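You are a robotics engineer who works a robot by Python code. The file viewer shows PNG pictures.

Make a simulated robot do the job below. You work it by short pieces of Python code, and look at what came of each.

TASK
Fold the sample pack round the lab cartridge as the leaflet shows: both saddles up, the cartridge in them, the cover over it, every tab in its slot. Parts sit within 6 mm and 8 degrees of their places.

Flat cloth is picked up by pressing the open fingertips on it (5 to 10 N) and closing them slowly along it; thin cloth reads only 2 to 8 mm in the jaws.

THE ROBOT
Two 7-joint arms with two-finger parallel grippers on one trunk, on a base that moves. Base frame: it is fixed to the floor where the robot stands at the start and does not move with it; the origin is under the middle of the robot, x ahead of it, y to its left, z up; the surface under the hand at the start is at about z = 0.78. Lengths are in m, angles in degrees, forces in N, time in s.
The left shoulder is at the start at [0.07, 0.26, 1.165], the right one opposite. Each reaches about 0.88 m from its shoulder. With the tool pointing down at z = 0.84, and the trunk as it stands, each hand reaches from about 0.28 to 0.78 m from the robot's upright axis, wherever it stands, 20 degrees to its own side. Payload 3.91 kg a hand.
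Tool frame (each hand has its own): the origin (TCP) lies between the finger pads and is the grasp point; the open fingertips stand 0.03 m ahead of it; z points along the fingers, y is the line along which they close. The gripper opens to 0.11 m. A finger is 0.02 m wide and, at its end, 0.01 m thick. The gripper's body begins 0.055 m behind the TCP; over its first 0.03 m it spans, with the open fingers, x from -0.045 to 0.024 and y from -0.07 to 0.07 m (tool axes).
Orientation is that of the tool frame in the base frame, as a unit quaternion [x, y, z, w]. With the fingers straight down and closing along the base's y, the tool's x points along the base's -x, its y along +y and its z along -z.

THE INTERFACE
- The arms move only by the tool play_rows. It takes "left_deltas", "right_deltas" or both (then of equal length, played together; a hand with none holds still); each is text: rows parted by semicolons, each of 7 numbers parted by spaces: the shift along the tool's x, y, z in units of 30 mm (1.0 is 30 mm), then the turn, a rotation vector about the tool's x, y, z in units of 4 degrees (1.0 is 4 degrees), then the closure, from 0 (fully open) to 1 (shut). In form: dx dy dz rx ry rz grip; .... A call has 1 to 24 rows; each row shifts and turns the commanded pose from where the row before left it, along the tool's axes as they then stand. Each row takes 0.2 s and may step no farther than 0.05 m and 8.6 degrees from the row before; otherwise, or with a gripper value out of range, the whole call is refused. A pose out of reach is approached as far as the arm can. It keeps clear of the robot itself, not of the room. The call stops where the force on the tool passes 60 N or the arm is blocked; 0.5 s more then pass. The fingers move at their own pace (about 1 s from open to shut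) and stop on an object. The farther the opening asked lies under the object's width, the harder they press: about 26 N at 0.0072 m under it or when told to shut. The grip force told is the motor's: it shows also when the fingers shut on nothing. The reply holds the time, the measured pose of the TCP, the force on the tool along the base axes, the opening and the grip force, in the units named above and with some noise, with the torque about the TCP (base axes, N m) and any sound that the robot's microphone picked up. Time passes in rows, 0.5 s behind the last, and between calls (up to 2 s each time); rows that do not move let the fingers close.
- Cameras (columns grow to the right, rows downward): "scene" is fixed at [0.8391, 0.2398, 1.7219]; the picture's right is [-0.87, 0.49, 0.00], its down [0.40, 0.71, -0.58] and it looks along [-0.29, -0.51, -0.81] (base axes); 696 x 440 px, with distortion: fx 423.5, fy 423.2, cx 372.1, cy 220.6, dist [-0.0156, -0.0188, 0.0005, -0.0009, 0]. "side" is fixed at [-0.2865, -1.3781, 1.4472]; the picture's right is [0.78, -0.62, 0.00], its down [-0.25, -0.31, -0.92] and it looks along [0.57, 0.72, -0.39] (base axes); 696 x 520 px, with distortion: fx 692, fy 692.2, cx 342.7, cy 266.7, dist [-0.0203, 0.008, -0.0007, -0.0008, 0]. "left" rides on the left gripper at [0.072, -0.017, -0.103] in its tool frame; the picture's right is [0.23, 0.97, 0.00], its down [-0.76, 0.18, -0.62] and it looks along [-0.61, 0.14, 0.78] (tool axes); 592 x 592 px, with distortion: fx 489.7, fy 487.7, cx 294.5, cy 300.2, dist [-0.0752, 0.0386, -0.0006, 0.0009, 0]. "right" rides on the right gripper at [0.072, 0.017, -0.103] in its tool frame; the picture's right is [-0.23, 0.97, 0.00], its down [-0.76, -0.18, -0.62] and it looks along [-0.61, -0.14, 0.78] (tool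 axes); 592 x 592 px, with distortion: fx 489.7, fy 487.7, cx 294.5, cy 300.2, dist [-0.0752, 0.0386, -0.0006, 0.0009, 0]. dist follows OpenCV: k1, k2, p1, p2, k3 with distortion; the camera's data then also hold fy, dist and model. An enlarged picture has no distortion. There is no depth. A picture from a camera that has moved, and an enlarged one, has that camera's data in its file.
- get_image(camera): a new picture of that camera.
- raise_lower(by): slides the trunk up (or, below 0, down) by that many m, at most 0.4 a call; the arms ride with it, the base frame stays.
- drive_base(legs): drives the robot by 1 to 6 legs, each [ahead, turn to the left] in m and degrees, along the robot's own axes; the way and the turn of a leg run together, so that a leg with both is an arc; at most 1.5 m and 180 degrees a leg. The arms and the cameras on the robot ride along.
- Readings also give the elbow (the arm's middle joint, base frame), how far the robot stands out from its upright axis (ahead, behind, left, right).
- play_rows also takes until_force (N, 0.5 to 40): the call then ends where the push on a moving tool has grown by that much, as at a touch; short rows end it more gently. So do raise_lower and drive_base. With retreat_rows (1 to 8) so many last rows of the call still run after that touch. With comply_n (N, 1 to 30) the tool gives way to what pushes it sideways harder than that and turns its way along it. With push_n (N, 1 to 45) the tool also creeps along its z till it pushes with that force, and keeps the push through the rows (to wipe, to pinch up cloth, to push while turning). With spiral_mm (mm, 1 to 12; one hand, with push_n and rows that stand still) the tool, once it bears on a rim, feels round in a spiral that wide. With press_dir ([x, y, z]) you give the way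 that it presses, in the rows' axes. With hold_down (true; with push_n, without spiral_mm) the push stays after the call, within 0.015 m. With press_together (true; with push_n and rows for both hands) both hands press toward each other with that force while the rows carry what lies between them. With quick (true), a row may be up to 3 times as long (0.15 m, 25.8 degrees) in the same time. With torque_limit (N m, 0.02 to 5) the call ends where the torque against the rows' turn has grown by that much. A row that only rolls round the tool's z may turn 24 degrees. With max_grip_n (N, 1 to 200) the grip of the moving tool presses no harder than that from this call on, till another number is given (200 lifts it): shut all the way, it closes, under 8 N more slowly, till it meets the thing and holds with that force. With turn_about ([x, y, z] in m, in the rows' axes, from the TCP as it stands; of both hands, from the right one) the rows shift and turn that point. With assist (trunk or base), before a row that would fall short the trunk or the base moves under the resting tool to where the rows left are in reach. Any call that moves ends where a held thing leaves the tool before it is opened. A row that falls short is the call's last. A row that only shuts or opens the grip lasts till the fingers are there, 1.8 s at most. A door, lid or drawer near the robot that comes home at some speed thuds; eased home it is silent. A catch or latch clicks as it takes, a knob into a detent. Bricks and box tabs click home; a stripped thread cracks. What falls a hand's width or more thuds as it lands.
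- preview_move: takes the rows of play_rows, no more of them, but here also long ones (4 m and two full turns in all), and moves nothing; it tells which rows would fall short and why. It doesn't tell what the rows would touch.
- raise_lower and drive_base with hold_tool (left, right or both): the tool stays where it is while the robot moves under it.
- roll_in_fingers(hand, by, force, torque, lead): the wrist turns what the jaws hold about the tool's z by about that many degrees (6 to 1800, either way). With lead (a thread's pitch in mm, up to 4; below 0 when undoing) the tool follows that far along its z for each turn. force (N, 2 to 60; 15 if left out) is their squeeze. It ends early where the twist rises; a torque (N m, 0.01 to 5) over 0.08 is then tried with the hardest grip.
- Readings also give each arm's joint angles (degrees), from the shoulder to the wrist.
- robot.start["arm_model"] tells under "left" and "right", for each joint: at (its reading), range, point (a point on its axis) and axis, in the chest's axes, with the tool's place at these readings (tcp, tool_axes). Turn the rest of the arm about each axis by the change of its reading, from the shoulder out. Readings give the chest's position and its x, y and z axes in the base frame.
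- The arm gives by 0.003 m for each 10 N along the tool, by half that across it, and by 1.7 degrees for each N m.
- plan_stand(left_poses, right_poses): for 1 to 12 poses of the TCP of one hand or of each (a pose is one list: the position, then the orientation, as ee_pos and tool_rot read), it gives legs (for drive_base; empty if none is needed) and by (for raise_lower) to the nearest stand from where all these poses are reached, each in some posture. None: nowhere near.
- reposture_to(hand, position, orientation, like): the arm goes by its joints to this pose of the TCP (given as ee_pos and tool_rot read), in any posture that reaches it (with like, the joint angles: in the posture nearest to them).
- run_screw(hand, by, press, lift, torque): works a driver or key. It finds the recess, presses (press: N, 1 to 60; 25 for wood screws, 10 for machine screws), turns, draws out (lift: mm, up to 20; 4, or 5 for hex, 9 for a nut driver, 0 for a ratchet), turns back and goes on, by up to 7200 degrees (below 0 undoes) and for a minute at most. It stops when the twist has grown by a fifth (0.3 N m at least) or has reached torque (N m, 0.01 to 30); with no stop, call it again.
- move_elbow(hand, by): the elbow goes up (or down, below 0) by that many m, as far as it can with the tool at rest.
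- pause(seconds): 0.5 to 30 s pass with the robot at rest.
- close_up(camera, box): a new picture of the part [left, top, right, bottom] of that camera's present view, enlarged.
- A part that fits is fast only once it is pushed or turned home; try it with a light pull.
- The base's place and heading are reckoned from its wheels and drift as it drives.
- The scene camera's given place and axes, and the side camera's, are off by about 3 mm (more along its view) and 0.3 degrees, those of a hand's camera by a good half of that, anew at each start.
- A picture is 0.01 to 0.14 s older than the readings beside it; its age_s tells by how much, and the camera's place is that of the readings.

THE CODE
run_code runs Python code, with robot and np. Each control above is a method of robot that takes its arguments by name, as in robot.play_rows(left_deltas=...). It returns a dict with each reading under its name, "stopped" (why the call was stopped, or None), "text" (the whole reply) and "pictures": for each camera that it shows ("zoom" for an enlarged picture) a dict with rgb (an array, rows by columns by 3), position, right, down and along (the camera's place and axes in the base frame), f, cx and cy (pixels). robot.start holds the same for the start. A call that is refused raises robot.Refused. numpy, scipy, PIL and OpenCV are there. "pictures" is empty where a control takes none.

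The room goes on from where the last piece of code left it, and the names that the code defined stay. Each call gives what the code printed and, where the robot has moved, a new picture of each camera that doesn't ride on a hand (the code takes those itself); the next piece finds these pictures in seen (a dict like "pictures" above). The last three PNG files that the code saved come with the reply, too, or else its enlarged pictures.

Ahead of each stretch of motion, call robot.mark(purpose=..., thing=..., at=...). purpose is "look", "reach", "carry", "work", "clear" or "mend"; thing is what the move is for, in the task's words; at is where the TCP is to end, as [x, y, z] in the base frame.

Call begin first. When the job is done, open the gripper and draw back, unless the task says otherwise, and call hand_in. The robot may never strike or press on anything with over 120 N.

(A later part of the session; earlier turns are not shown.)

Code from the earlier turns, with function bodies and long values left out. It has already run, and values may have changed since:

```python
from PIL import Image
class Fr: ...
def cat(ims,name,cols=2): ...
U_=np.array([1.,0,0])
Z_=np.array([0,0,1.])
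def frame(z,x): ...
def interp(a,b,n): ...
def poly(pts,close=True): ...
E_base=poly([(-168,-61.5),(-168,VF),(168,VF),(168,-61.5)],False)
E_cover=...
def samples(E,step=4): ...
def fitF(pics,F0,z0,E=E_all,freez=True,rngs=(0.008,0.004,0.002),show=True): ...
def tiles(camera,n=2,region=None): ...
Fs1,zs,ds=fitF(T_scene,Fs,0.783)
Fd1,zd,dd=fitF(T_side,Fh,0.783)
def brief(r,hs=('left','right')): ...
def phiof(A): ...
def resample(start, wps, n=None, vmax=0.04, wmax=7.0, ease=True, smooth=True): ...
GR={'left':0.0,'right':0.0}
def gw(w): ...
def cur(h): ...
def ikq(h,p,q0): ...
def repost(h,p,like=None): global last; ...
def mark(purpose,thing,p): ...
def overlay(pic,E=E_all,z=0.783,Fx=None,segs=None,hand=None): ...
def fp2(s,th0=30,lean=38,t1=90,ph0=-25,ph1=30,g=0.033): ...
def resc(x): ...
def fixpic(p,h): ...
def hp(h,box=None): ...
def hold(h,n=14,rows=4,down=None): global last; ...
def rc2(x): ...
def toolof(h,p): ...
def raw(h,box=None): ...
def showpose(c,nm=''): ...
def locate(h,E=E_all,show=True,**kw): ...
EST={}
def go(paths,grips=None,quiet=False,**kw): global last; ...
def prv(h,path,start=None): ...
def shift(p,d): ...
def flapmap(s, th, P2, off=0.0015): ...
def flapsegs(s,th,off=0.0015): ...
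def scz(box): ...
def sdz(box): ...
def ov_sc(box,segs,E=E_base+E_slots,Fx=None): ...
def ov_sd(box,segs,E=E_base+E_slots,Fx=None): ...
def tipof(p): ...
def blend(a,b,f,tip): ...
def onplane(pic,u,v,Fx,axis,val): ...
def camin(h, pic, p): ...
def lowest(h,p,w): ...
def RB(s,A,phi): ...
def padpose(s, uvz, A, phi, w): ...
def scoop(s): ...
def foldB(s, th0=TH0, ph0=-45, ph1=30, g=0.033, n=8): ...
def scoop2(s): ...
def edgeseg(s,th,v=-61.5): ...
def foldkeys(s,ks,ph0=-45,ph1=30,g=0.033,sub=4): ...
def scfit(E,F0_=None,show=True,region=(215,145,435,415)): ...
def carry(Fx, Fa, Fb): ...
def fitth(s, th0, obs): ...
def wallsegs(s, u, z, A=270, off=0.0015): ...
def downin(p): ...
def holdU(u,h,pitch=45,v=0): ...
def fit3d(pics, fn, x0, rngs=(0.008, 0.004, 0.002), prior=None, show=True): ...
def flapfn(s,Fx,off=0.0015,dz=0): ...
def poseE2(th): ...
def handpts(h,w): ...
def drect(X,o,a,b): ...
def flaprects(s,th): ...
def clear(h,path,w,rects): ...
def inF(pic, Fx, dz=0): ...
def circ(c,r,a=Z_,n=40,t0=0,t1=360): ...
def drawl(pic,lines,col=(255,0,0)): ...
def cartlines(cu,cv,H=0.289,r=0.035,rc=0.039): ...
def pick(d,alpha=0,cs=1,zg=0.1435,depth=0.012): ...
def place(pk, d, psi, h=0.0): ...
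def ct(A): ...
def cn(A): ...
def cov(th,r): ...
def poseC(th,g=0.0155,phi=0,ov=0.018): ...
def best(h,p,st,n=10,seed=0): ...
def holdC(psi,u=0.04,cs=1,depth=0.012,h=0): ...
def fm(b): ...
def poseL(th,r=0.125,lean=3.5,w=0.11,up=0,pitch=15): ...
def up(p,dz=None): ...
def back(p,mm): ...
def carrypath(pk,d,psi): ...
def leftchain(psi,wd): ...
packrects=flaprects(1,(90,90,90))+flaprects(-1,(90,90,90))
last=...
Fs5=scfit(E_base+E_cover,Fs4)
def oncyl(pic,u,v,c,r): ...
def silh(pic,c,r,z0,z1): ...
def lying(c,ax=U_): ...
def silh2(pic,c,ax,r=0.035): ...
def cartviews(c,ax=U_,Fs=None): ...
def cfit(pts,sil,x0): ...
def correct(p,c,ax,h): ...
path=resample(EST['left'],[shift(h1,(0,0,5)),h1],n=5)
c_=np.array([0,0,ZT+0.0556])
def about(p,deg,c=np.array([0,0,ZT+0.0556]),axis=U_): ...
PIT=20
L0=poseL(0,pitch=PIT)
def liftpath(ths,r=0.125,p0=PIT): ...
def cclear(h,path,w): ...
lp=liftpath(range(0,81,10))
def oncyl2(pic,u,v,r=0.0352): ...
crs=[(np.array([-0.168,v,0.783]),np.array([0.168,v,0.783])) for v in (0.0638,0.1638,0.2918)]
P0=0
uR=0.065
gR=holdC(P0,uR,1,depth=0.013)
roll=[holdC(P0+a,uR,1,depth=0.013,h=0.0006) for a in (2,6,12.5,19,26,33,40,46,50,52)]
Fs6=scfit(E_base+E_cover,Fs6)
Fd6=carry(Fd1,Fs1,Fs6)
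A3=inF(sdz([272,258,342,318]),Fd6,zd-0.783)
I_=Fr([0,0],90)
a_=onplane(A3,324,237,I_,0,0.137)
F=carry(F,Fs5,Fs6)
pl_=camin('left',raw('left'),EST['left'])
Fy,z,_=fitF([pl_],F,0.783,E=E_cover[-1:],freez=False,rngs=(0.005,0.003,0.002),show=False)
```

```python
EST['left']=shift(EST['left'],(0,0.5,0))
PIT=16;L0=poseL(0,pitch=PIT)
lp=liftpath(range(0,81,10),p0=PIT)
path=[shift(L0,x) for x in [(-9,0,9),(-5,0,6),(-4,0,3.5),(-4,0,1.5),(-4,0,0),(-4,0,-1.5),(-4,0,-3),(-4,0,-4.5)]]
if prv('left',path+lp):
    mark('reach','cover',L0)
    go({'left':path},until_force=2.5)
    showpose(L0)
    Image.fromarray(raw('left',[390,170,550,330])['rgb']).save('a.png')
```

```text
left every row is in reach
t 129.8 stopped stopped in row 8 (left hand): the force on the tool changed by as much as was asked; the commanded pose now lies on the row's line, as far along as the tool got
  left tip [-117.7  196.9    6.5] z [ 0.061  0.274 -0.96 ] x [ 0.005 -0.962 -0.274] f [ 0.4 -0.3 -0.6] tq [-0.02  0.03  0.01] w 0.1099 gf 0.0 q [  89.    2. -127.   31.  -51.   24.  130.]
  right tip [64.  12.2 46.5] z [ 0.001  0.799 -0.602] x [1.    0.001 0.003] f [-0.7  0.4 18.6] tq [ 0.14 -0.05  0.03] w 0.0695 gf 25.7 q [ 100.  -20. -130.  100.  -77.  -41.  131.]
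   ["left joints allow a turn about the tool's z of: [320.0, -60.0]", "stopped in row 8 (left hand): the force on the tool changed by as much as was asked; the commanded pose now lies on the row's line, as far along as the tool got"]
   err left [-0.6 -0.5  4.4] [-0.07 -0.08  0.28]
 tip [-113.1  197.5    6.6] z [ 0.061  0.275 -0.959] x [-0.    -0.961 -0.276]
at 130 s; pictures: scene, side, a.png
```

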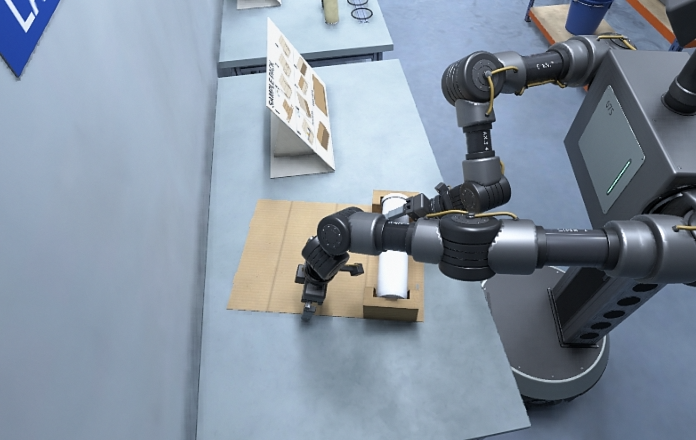

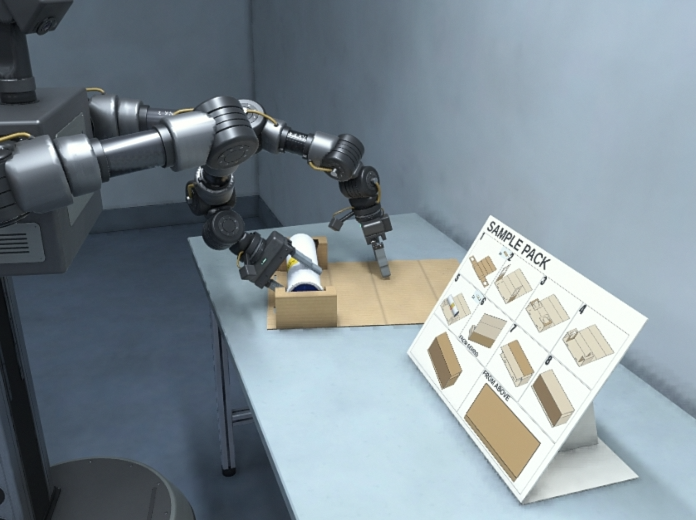

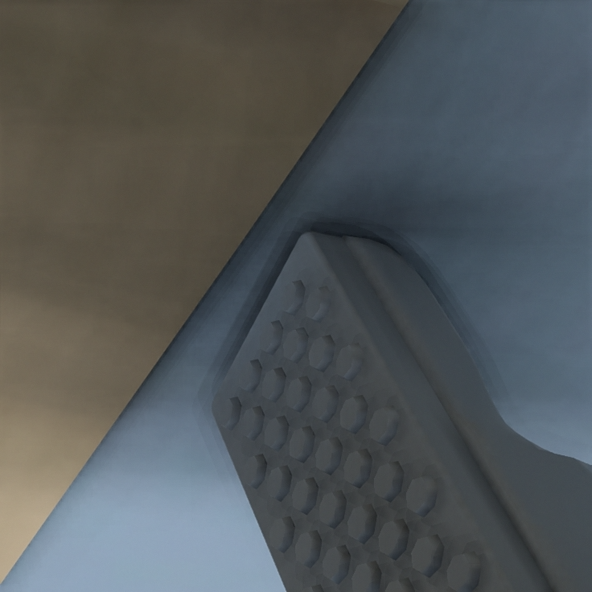

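```python
EST['left']=shift(L0,(-4.3,0,0))
e=EST['left']
def dirin(p,dv): return [float(x) for x in p[1].T@np.array(dv,float)]
path=[shift(e,(1.5,0,-0.5))]+[shift(e,(2.5,0,-0.7))]*5
mark('work','cover',liftpath([80],p0=PIT)[0])
go({'left':path},push_n=6,press_dir=dirin(e,U_))
Image.fromarray(raw('left',[390,170,550,330])['rgb']).save('a.png')
```

```text
t 131.3 stopped None
  left tip [-113.1  197.6    6.6] z [ 0.052  0.278 -0.959] x [ 0.004 -0.961 -0.278] f [-6.2  1.6  0.5] tq [ 0.04  0.22 -0.04] w 0.1099 gf 0.1 q [  89.    1. -127.   30.  -52.   24.  130.]
  right tip [64.3 12.3 46.4] z [ 0.003  0.799 -0.602] x [ 1.    -0.003  0.001] f [ 3.1  0.2 17.9] tq [ 0.19 -0.   -0.12] w 0.0695 gf 26.4 q [ 100.  -20. -130.  100.  -77.  -41.  131.]
   ["left joints allow a turn about the tool's z of: [320.0, -60.0]"]
   err left [2.1 0.  0.7] [0.13 0.45 0.37]
at 131 s; pictures: scene, side, a.png
```

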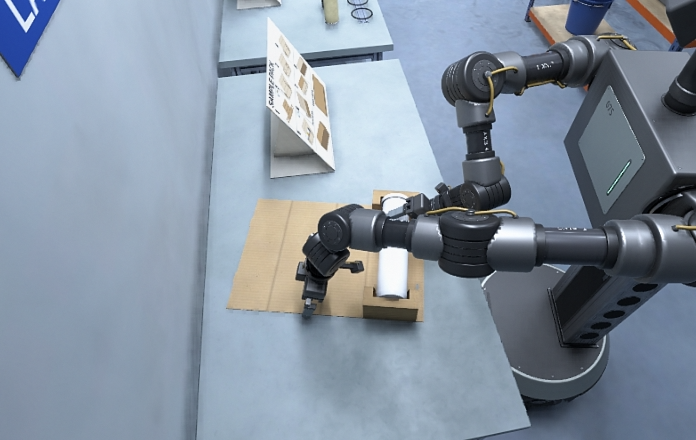

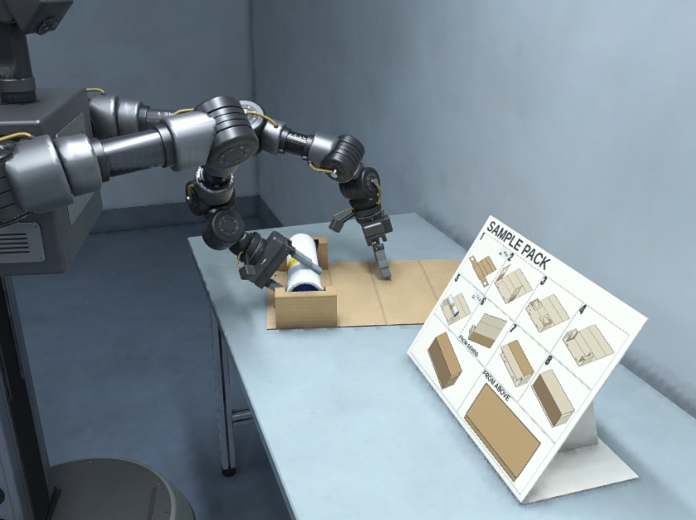

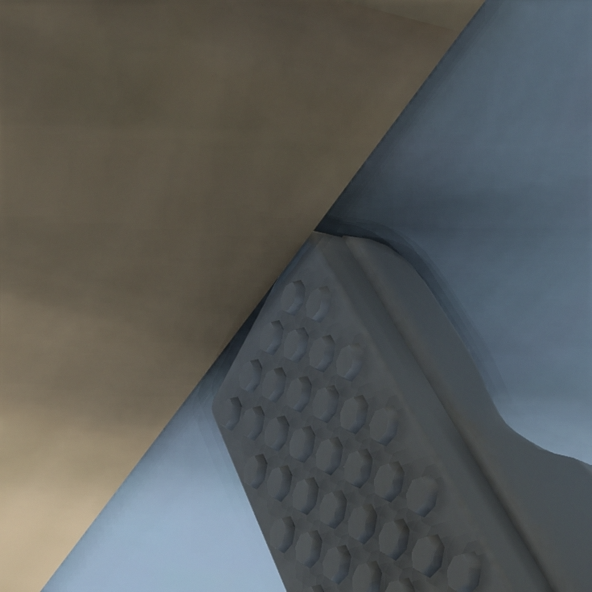

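```python
Fs7=scfit(E_base+E_cover,Fs6);F=carry(F,Fs6,Fs7);showpose(cur('left'))
R0=F.R.T@carry(F,Fs7,Fs6).R
EST['left']=(L0[0]+np.array([0,0,-0.0003]),R0@L0[1])
def lp2(a): return poseL(a,pitch=np.interp(a,[0,18,40,80],[PIT,0,-10,-25]))
path=[lp2(a) for a in (0.7,2,4,6.5,9.5,13,17,21,25,29,32.5,35)]
go({'left':path},push_n=6,press_dir=dirin(EST['left'],U_))
cat([raw('left'),raw('left',[390,170,550,330])],'a.png')
```

```text
fit [  0.5184  -0.2206 -33.6459   0.7816] n 298 mad 0.06 shift in F0 [0.2 0.2] dang -0.17
 tip [-113.9  197.     6.6] z [ 0.051  0.278 -0.959] x [ 0.007 -0.961 -0.278]
t 134.3 stopped None
  left tip [-92.5 172.7  79.6] z [ 0.062  0.456 -0.888] x [ 0.003 -0.89  -0.456] f [ 0.5  0.8 -0.3] tq [-0.02 -0.    0.  ] w 0.1099 gf 0.1 q [  98.   16. -114.   69.  -53.   -4.  142.]
  right tip [63.  12.4 46.2] z [ 0.001  0.8   -0.6  ] x [ 1.    -0.001 -0.001] f [ 0.   1.1 18.7] tq [ 0.2   0.02 -0.17] w 0.0695 gf 26.0 q [ 100.  -20. -130.  100.  -77.  -41.  131.]
   ["left joints allow a turn about the tool's z of: [330.0, -60.0]"]
   err left [20.5 -1.3 -0.4] [-0.11 -0.16  0.14]
at 134 s; pictures: scene, side, a.png
```

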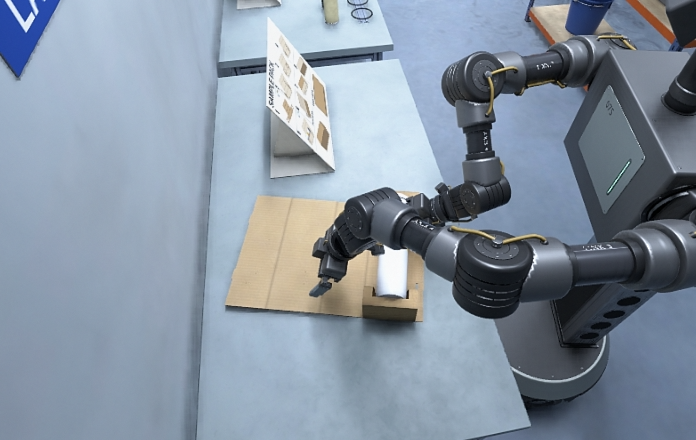

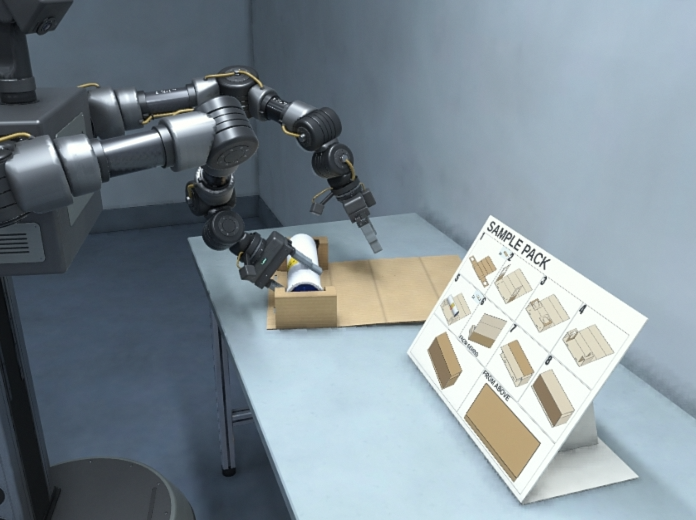

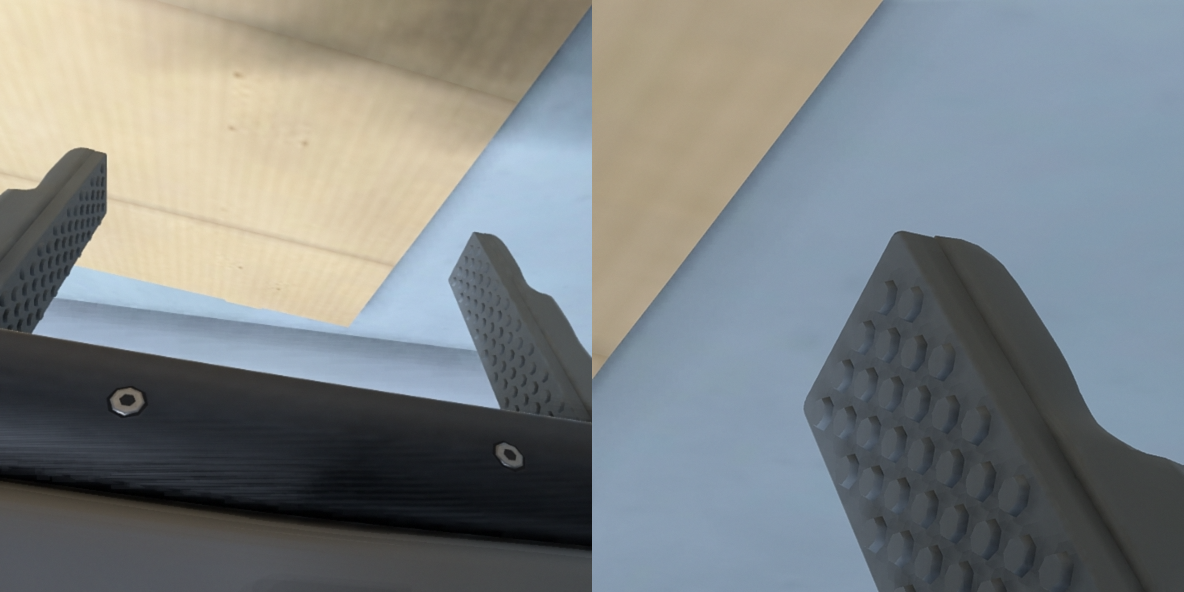

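```python
EST['left']=cur('left')
Fs8=scfit(E_base,Fs7);Fd8=carry(Fd1,Fs1,Fs8)
def covmap(th,P2,off=0.0015):
    out=[]
    for u,v in np.atleast_2d(P2):
        p,A=cov(th,v-0.0638);out.append(p+u*U_+off*cn(A))
    return np.array(out)
E_cov=poly([(168,63.8),(168,163.8),(168,291.8),(168,389.8),(100,389.8),(98.2,392.8),(71.8,392.8),(70,389.8),(-70,389.8),(-71.8,392.8),(-98.2,392.8),(-100,389.8),(-168,389.8),(-168,291.8),(-168,163.8),(-168,63.8)],False)
P2c,N2c=samples(E_cov,6)
def covfn(Fx,off=0.0015,dz=0):
    def fn(x,tang=False):
        th=x[3:6];d=np.array(x[:3])/1000+dz*Z_
        P=covmap(th,P2c,off);N=(covmap(th,P2c+N2c*1e-4,off)-P)/1e-4;T=(covmap(th,P2c+N2c[:,::-1]*[1,-1]*1e-4,off)-P)/1e-4
        return (Fx.w(P+d),N@Fx.R.T,T@Fx.R.T) if tang else (Fx.w(P+d),N@Fx.R.T)
    return fn
def covsegs(th,off=0.0015): return [tuple(covmap(th,[a/1000,b/1000],off)) for a,b in E_cov]+[tuple(covmap(th,[[-0.168,v],[0.168,v]],off)) for v in (0.1638,0.2918)]
xs=fit3d([sdz([330,290,440,345]),sdz([330,240,470,290])],covfn(Fd8,dz=zd-0.783),[0,0,0,2,0,0],prior=[0.5,0.5,0.2,5,5,5])
xc=fit3d(tiles('scene',(1,2),(215,185,375,325)),covfn(Fs8,dz=zs-0.783),[0,0,0,2,0,0],prior=[0.5,0.5,0.2,5,5,5])
cat([ov_sd([320,235,480,345],covsegs(xc[3:]),Fx=Fd8),sdz([330,295,440,345]),ov_sc([215,185,385,325],covsegs(xc[3:]),Fx=Fs8)],'a.png')
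```

```text
fit [  0.5186  -0.2213 -33.9884   0.7816] n 46 mad 0.03 shift in F0 [0.5 0.6] dang -0.34
fit3d [ 0.45 -0.4  -0.08  2.9  -1.45  0.01] n 91 mad 0.04
fit3d [-0.22 -0.18  0.14  3.27 -1.68  0.15] n 160 mad 0.03
at 134 s; pictures: a.png
```

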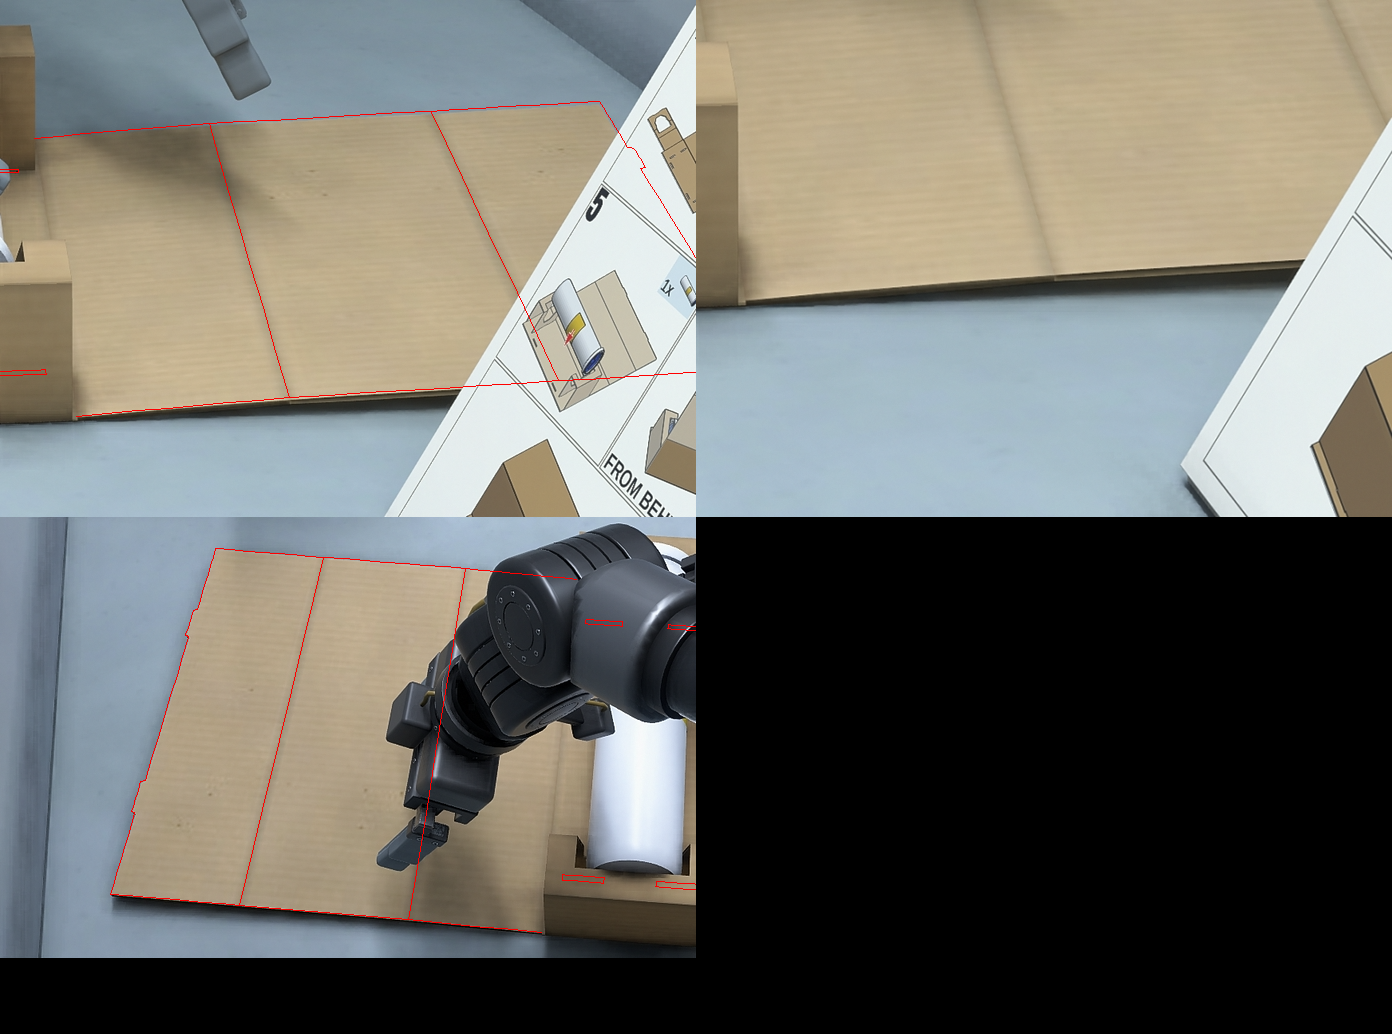

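```python
Fs8=Fr(Fs8.w([-0.0001,-0.0002,0])[:2],Fs8.ang);F=carry(F,Fs7,Fs8)
EST['left']=cur('left')
pl_=camin('left',raw('left'),EST['left'])
x=fit3d([pl_],covfn(F),[0,0,0,3.1,-1.6,0],prior=[3,3,3,0.1,0.1,0.1]);print(x)
def poseS(th,r,beta,pitch,s,w=0.11,xo=0.0):
    th=(th,0,0) if np.ndim(th)==0 else th
    p,A=cov(th,r);l=np.radians(beta);pt=np.radians(pitch)
    z0=-cn(A)*np.cos(pt)+ct(A)*np.sin(pt);x0=-ct(A)*np.cos(pt)-cn(A)*np.sin(pt)
    R=frame(z0*np.cos(l)+U_*np.sin(l),x0);y=R[:,1]*np.sign(R[:,1]@(U_+cn(A)))
    E=p-0.168*U_-0.0015*cn(A)
    return E-xo*R[:,0]+(s-0.03)*R[:,2]+y*w/2,R
def covrects(th):
    c=covmap(th,[[-0.168,v] for v in (0.0638,0.1638,0.2918,0.3928)],0);return [(c[i],c[i+1]-c[i],0.336*U_) for i in range(3)]
TC0=(3.1,-1.6,0);WS=0.07
S0=poseS(TC0,0.13,20,14,0.0025,WS,0.008);print(lowest('left',S0,WS));showpose(S0)
ph1=[poseS((a,-1.6,0),0.13,b,p,0.003,WS,0.008) for a,b,p in [(4,20.5,13.5),(6,22,12),(9,25,9.5),(12.5,29,6.5),(16,34,3.5),(19.5,39,1),(22.5,43,0),(25,46,0)]]
K2=[(25,0.13,46,0,0.003,WS),(26,0.13,60,0,0.005,WS),(29,0.13,70,0,0.016,0.06),(48,0.14,79,0,0.018,0.045),(70,0.185,87,0,0.018,0.03),(84,0.2435,90,0,0.018,0.022)]
ph2=[poseS(*k) for k in K2]
for k,p in zip(K2,ph2): print(k[0],lowest('left',p,k[5]),clear('left',[p],k[5],packrects),cclear('left',[p],k[5]))
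KC=[(85,0,0),(88,15,20),(89,38,48),(89.5,60,74),(90,78,90),(90,86,90)]
pre=[shift(S0,(-14,0,25)),shift(S0,(-5,0,2)),S0]
prv('left',pre+ph1[1::2]+ph2[1:]+[poseC(t) for t in KC])
```

```text
fit3d [ 0.06  0.12  0.17  3.13 -1.57  0.01] n 77 mad 0.02
[ 0.0627  0.1204  0.1677  3.1277 -1.5717  0.0106]
[66, 89, 107, 123, 155, 107, 0, 21, 26, 49]
 tip [-134.3  198.8   17.6] z [ 0.342  0.251 -0.906] x [-0.    -0.964 -0.267]
25 [76, 95, 134, 125, 143, 119, 42, 54, 95, 109] [75] [91]
26 [58, 74, 120, 101, 110, 102, 43, 49, 105, 115] [86] [108]
29 [42, 55, 106, 78, 81, 81, 45, 48, 103, 109] [85] [113]
48 [67, 73, 132, 84, 81, 63, 88, 87, 124, 126] [76] [100]
70 [137, 137, 193, 136, 130, 86, 162, 159, 175, 174] [107] [117]
84 [216, 213, 262, 205, 200, 141, 233, 230, 236, 234] [135] [154]
left every row is in reach
at 134 s; pictures: scene, side
```

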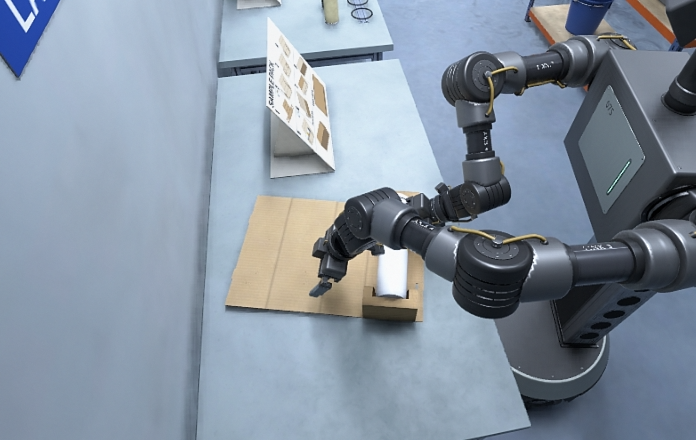

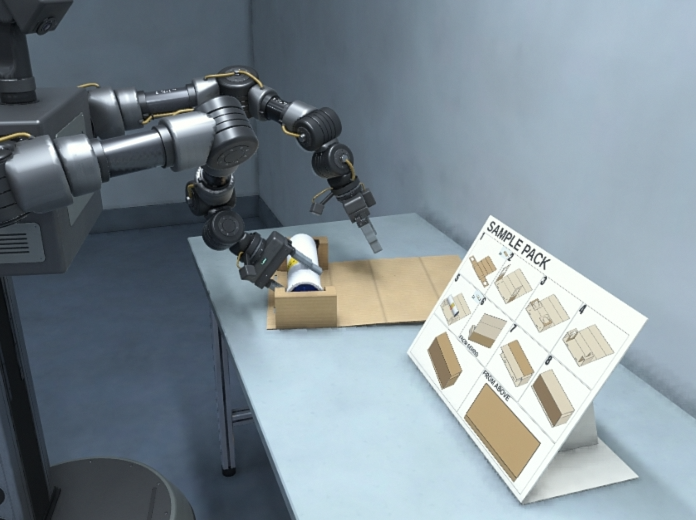

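```python
def poseS(th,r,beta,pitch,s,w=0.11,xo=0.0):
    th=(th,0,0) if np.ndim(th)==0 else th
    p,A=cov(th,r);l=np.radians(beta);pt=np.radians(pitch)
    z1=-cn(A)*np.cos(l)+U_*np.sin(l);y=U_*np.cos(l)+cn(A)*np.sin(l)
    R=frame(z1*np.cos(pt)+ct(A)*np.sin(pt),-ct(A)*np.cos(pt)+z1*np.sin(pt))
    E=p-0.168*U_-0.0015*cn(A)
    return E-xo*R[:,0]+(s-0.03)*R[:,2]+y*w/2,R
S0=poseS(TC0,0.13,20,14,0.0025,WS,0.008);print(lowest('left',S0,WS))
pre=resample(EST['left'],[shift(S0,(-10,0,28)),shift(S0,(-6,0,4))],vmax=0.016,wmax=5)
print(clear('left',pre,WS,covrects(TC0)))
mark('mend','cover',S0)
if prv('left',pre+[S0]):
    go({'left':pre},{'left':[gw(0.1),gw(0.09),gw(0.08),gw(WS)]},quiet=True)
    r=go({'left':[shift(S0,(-4,0,z)) for z in (2,0.5,-1,-2.5,-4)]},until_force=2.5)
    showpose(S0)
    Image.fromarray(raw('left',[330,160,490,320])['rgb']).save('a.png')
```

```text
[66, 89, 107, 123, 155, 109, 0, 20, 27, 49]
[61, 54, 45, 37, 30, 24, 14, 5, 4]
left every row is in reach
t 138.7 stopped stopped in row 5 (left hand): the force on the tool changed by as much as was asked; the commanded pose now lies on the row's line, as far along as the tool got
  left tip [-138.4  204.4   18.3] z [ 0.325  0.27  -0.906] x [ 0.082 -0.963 -0.257] f [ 0.2 -0.5  0.3] tq [-0.01  0.02 -0.02] w 0.0698 gf 0.1 q [  87.    8. -122.   25.  -45.   38.  126.]
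  right tip [62.7 12.4 46.2] z [-0.005  0.8   -0.6  ] x [1.    0.006 0.   ] f [ 1.   0.8 16.9] tq [ 0.23  0.02 -0.12] w 0.0695 gf 25.8 q [ 100.  -20. -130.  100.  -77.  -41.  131.]
   ["left joints allow a turn about the tool's z of: [330.0, -50.0]", "stopped in row 5 (left hand): the force on the tool changed by as much as was asked; the commanded pose now lies on the row's line, as far along as the tool got"]
   err left [0.8 2.5 4.4] [0.24 0.41 0.03]
 tip [-134.9  201.7   17.9] z [ 0.332  0.266 -0.905] x [ 0.083 -0.964 -0.253]
at 139 s; pictures: scene, side, a.png
```

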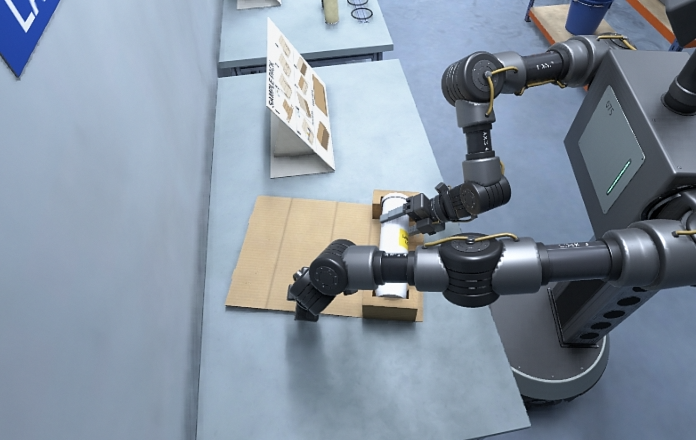

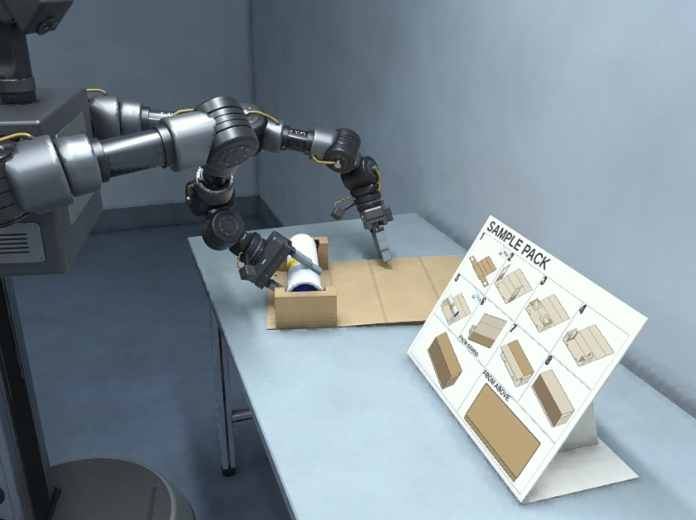

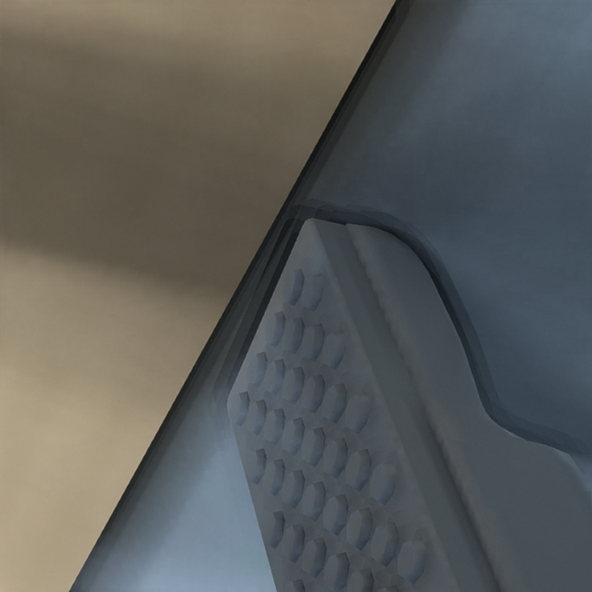

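```python
import inspect
print(GR)
showpose(EST['left']); showpose(S0); showpose(EST['right'])
```

```text
{'left': 0.36363636363636354, 'right': 1}
 tip [-138.4  204.4   18.3] z [ 0.325  0.27  -0.906] x [ 0.082 -0.963 -0.257]
 tip [-134.9  201.7   17.9] z [ 0.332  0.266 -0.905] x [ 0.083 -0.964 -0.253]
 tip [65.  10.2 48.2] z [ 0.     0.788 -0.616] x [1. 0. 0.]
at 139 s; pictures: none, as the robot has not moved
```

```python
a=raw('left');b=scz([345,170,465,330]);c=sdz([255,225,380,340])
print(type(a),type(b),type(c))
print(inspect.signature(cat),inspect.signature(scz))
from PIL import Image
Image.fromarray(a['rgb']).save('l.png')
brief(last)
```

```text
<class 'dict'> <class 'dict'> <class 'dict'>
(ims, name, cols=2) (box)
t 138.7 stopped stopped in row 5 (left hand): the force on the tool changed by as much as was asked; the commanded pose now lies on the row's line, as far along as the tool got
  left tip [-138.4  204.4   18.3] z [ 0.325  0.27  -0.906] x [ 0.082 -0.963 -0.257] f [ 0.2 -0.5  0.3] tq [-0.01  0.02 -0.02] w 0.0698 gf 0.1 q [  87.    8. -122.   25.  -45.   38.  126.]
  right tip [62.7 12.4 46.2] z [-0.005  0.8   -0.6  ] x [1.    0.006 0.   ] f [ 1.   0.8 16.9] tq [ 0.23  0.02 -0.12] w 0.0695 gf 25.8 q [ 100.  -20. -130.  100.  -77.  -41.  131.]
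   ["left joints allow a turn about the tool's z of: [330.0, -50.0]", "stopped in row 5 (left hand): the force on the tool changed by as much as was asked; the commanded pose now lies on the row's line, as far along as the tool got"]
at 139 s; pictures: l.png
```

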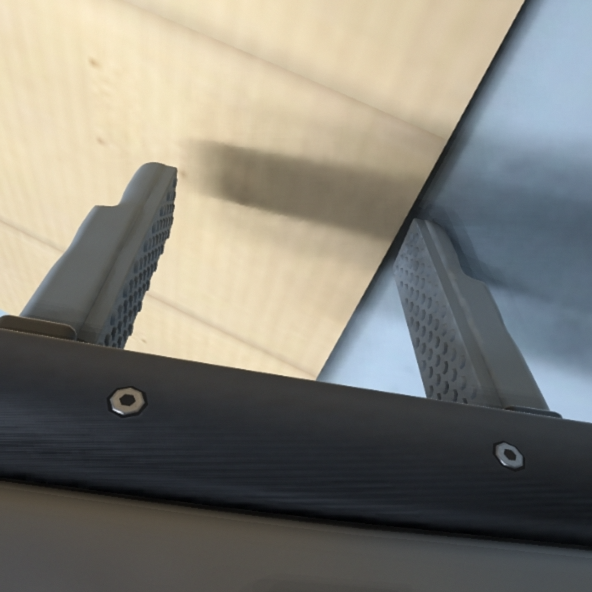

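```python
EST['left']=shift(S0,(-4,0,0))
K2_=[(25,0.13,46,0,0.003,WS),(26,0.13,60,0,0.005,WS),(29,0.13,70,0,0.016,0.06),(48,0.14,79,0,0.018,0.045),(70,0.185,87,0,0.018,0.03),(84,0.2435,90,0,0.018,0.022)]
print(K2)
ph1=[poseS((a,-1.6,0),0.13,b,p,0.003,WS,0.008) for a,b,p in [(4,20.5,13.5),(6,22,12),(9,25,9.5),(12.5,29,6.5),(16,34,3.5),(19.5,39,1),(22.5,43,0),(25,46,0)]]
for p in [S0]+ph1: showpose(p); print(np.round(dirin(p,U_),2))
e=EST['left']
mark('work','cover',ph1[-1])
r=go({'left':[shift(e,(1.5,0,-0.5))]+[shift(e,(2.5,0,-0.7))]*5},push_n=5,press_dir=dirin(e,U_))
Image.fromarray(raw('left')['rgb']).save('l.png')
```

```text
[(25, 0.13, 46, 0, 0.003, 0.07), (26, 0.13, 60, 0, 0.005, 0.07), (29, 0.13, 70, 0, 0.016, 0.06), (48, 0.14, 79, 0, 0.018, 0.045), (70, 0.185, 87, 0, 0.018, 0.03), (84, 0.2435, 90, 0, 0.018, 0.022)]
 tip [-134.9  201.7   17.9] z [ 0.332  0.266 -0.905] x [ 0.083 -0.964 -0.253]
[ 0.08 -0.94  0.33]
 tip [-134.8  201.6   19.9] z [ 0.341  0.271 -0.9  ] x [ 0.082 -0.962 -0.259]
[ 0.08 -0.94  0.34]
 tip [-135.1  200.8   25.3] z [ 0.366  0.277 -0.888] x [ 0.078 -0.96  -0.267]
[ 0.08 -0.93  0.37]
 tip [-135.6  199.1   33.8] z [ 0.417  0.279 -0.865] x [ 0.07  -0.959 -0.275]
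[ 0.07 -0.91  0.42]
 tip [-136.4  196.4   43.8] z [ 0.482  0.275 -0.832] x [ 0.055 -0.957 -0.285]
[ 0.05 -0.87  0.48]
 tip [-137.6  192.9   54. ] z [ 0.558  0.265 -0.786] x [ 0.034 -0.954 -0.297]
[ 0.03 -0.83  0.56]
 tip [-139.   188.6   64. ] z [ 0.629  0.255 -0.734] x [ 0.011 -0.947 -0.32 ]
[ 0.01 -0.78  0.63]
 tip [-140.4  184.5   72.2] z [ 0.682  0.261 -0.683] x [-0.    -0.934 -0.357]
[-0.   -0.73  0.68]
 tip [-141.5  180.7   78.7] z [ 0.719  0.276 -0.638] x [ 0.    -0.918 -0.397]
[ 0.   -0.69  0.72]
t 140.1 stopped None
  left tip [-134.1  203.4   16.5] z [ 0.319  0.27  -0.908] x [ 0.083 -0.963 -0.257] f [-4.5 -0.5  2. ] tq [-0.02  0.25  0.03] w 0.0708 gf 2.2 q [  87.    8. -121.   25.  -46.   37.  126.]
  right tip [62.7 12.4 46.2] z [-0.005  0.8   -0.599] x [1.    0.007 0.   ] f [ 1.4  0.3 17.2] tq [ 0.22  0.05 -0.14] w 0.0695 gf 25.9 q [ 100.  -20. -130.  100.  -77.  -41.  131.]
   ["left joints allow a turn about the tool's z of: [330.0, -50.0]"]
   err left [ 2.7  1.5 -0.6] [0.21 0.76 0.22]
at 140 s; pictures: scene, side, l.png
```

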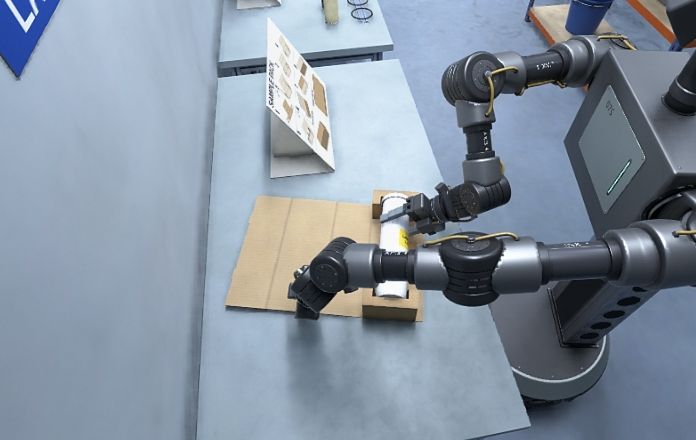

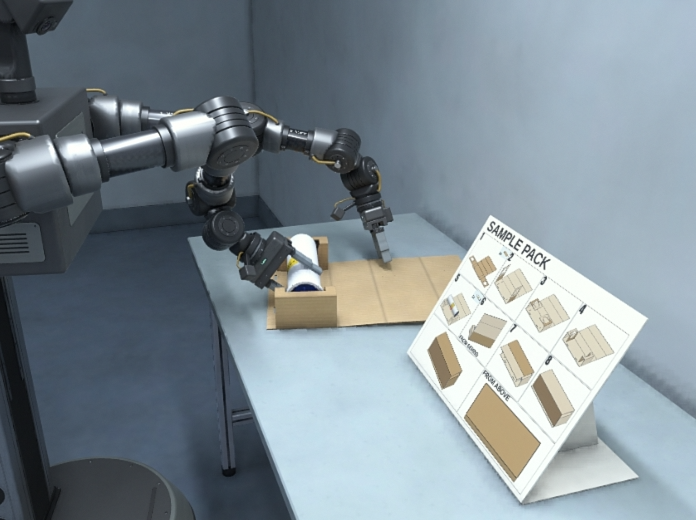

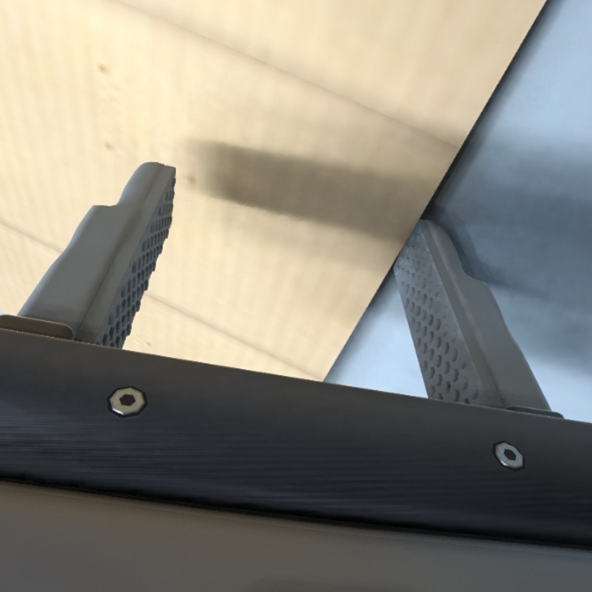

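```python
EST['left']=shift(S0,(0.5,0,-1))
pa=[];prev=EST['left']
for p in ph1[:5]:
    pa+=interp(prev,p,2);prev=p
r=go({'left':pa},push_n=5,press_dir=dirin(S0,U_))
Image.fromarray(raw('left')['rgb']).save('l.png')
```

```text
t 142.6 stopped None
  left tip [-135.8  195.1   52.4] z [ 0.546  0.271 -0.793] x [ 0.037 -0.953 -0.301] f [-6.1  2.3 -3.1] tq [0.11 0.21 0.03] w 0.0714 gf 3.2 q [  88.   18. -110.   34.  -43.   41.  119.]
  right tip [62.9 12.6 46.2] z [-0.003  0.801 -0.599] x [ 1.     0.003 -0.002] f [ 2.8  0.4 18.9] tq [ 0.23  0.03 -0.19] w 0.0695 gf 25.9 q [ 100.  -20. -130.  100.  -77.  -41.  132.]
   ["left joints allow a turn about the tool's z of: [330.0, -70.0]"]
   err left [ 2.1  1.9 -1.4] [0.19 0.75 0.38]
at 143 s; pictures: scene, side, l.png
```

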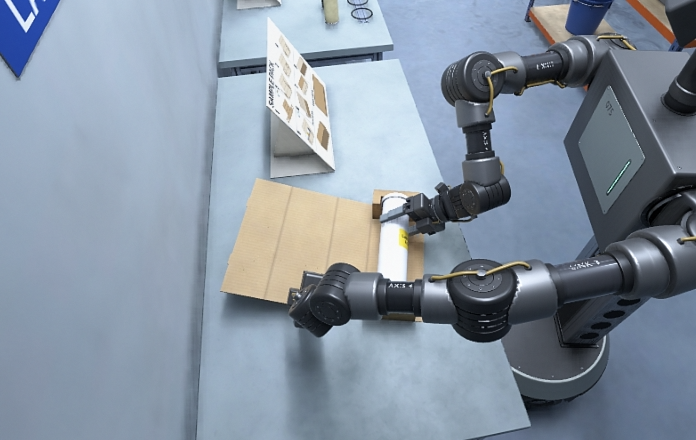

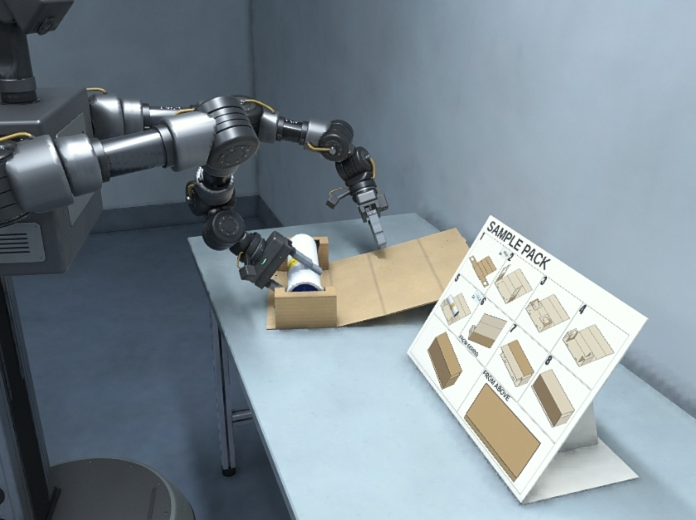

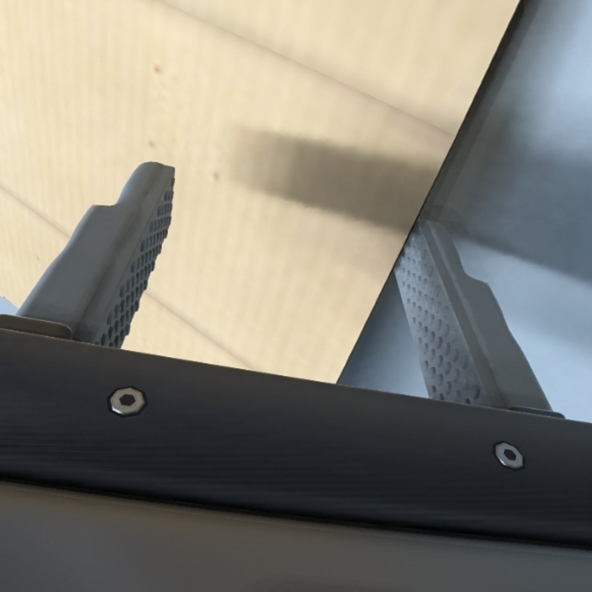

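```python
pa=[];prev=EST['left']
for p in ph1[5:]:
    pa+=interp(prev,p,2);prev=p
r=go({'left':pa},push_n=5.5,press_dir=dirin(ph1[4],U_))
Image.fromarray(raw('left')['rgb']).save('l.png')
```

```text
t 144.2 stopped None
  left tip [-140.5  183.9   77.7] z [ 0.709  0.284 -0.645] x [ 0.002 -0.916 -0.401] f [-6.6  3.9 -2.4] tq [0.19 0.28 0.04] w 0.0715 gf 4.0 q [  85.   26. -102.   40.  -38.   45.  112.]
  right tip [63.4 12.6 45.5] z [-0.001  0.799 -0.601] x [1.    0.003 0.002] f [ 4.2 -0.7 19. ] tq [ 0.24  0.06 -0.2 ] w 0.0695 gf 25.8 q [ 100.  -20. -130.  100.  -77.  -41.  132.]
   ["left joints allow a turn about the tool's z of: [330.0, -80.0]"]
   err left [ 1.3  2.9 -0.7] [0.24 0.71 0.43]
at 144 s; pictures: scene, side, l.png
```

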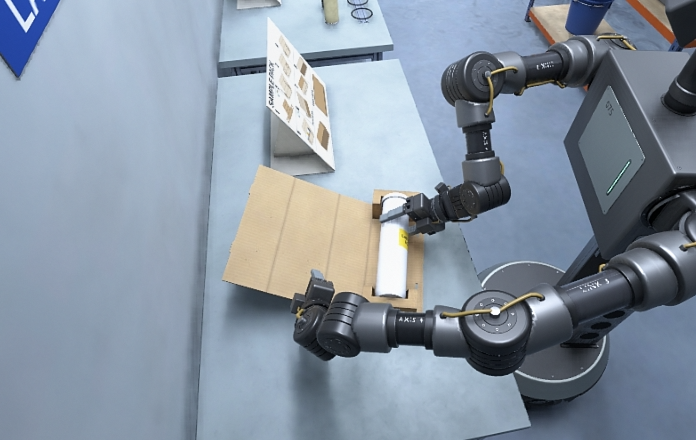

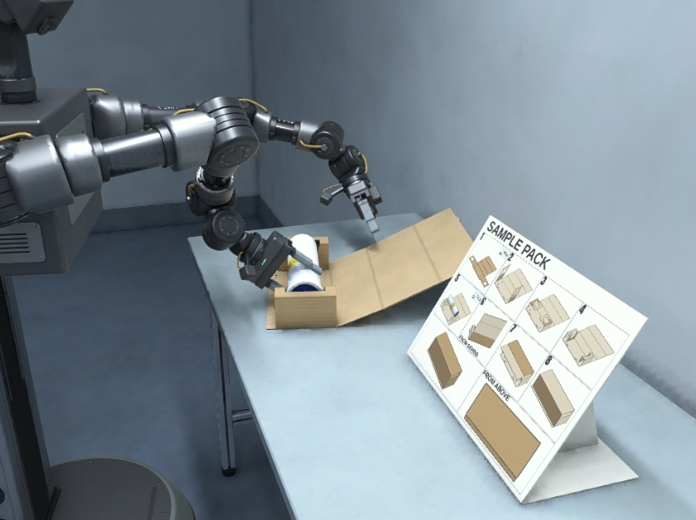

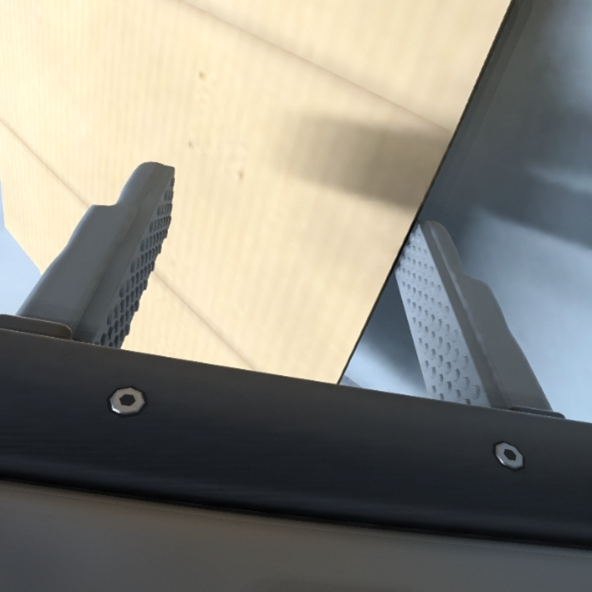

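```python
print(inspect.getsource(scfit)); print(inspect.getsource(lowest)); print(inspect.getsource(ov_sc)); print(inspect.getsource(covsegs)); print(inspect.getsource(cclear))
print(zs,zd)
zs_=scz([205,145,445,335]); zd_=sdz([255,190,495,340])
x=fit3d([zs_],covfn(Fs8,dz=zs),[0,0,0,25,-1,0],prior=[1,1,0.3,10,10,10])
x=fit3d([zd_],covfn(Fd8,dz=zd),[0,0,0,25,-1,0],prior=[1,1,0.3,10,10,10])
K2=[(25,0.13,46,0,0.003,WS),(28,0.13,56,0,0.0035,WS),(31,0.13,66,0,0.0045,WS),(34,0.13,76,0,0.007,0.066),(39,0.132,82,0,0.014,0.058),(50,0.142,85,0,0.018,0.045),(70,0.185,88,0,0.018,0.03),(84,0.2435,90,0,0.018,0.022)]
for k in K2:
    p=poseS(*k,0.008 if k[0]<45 else 0); showpose(p); print('   low',lowest('left',p,k[5]))
```

```text
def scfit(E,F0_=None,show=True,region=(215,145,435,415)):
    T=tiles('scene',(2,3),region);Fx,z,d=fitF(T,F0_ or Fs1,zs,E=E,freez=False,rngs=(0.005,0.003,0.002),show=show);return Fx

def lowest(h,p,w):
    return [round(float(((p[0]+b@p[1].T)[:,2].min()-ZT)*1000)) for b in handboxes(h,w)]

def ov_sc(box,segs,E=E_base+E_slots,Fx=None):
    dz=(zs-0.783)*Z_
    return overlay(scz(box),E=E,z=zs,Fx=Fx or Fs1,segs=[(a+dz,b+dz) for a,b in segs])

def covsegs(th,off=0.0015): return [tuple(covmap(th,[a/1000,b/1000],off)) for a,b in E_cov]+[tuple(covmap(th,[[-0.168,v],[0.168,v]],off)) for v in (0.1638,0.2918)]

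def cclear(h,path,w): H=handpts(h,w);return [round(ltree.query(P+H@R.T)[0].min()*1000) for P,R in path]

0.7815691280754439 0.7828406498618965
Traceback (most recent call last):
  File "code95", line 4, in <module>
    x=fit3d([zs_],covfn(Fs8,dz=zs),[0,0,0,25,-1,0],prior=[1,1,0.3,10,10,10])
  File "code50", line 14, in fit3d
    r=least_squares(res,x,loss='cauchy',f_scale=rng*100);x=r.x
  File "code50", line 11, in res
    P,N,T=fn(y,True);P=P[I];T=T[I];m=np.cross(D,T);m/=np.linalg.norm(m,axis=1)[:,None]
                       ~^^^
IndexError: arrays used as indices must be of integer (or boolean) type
at 144 s; pictures: 538_zoom.png, 539_zoom.png
```

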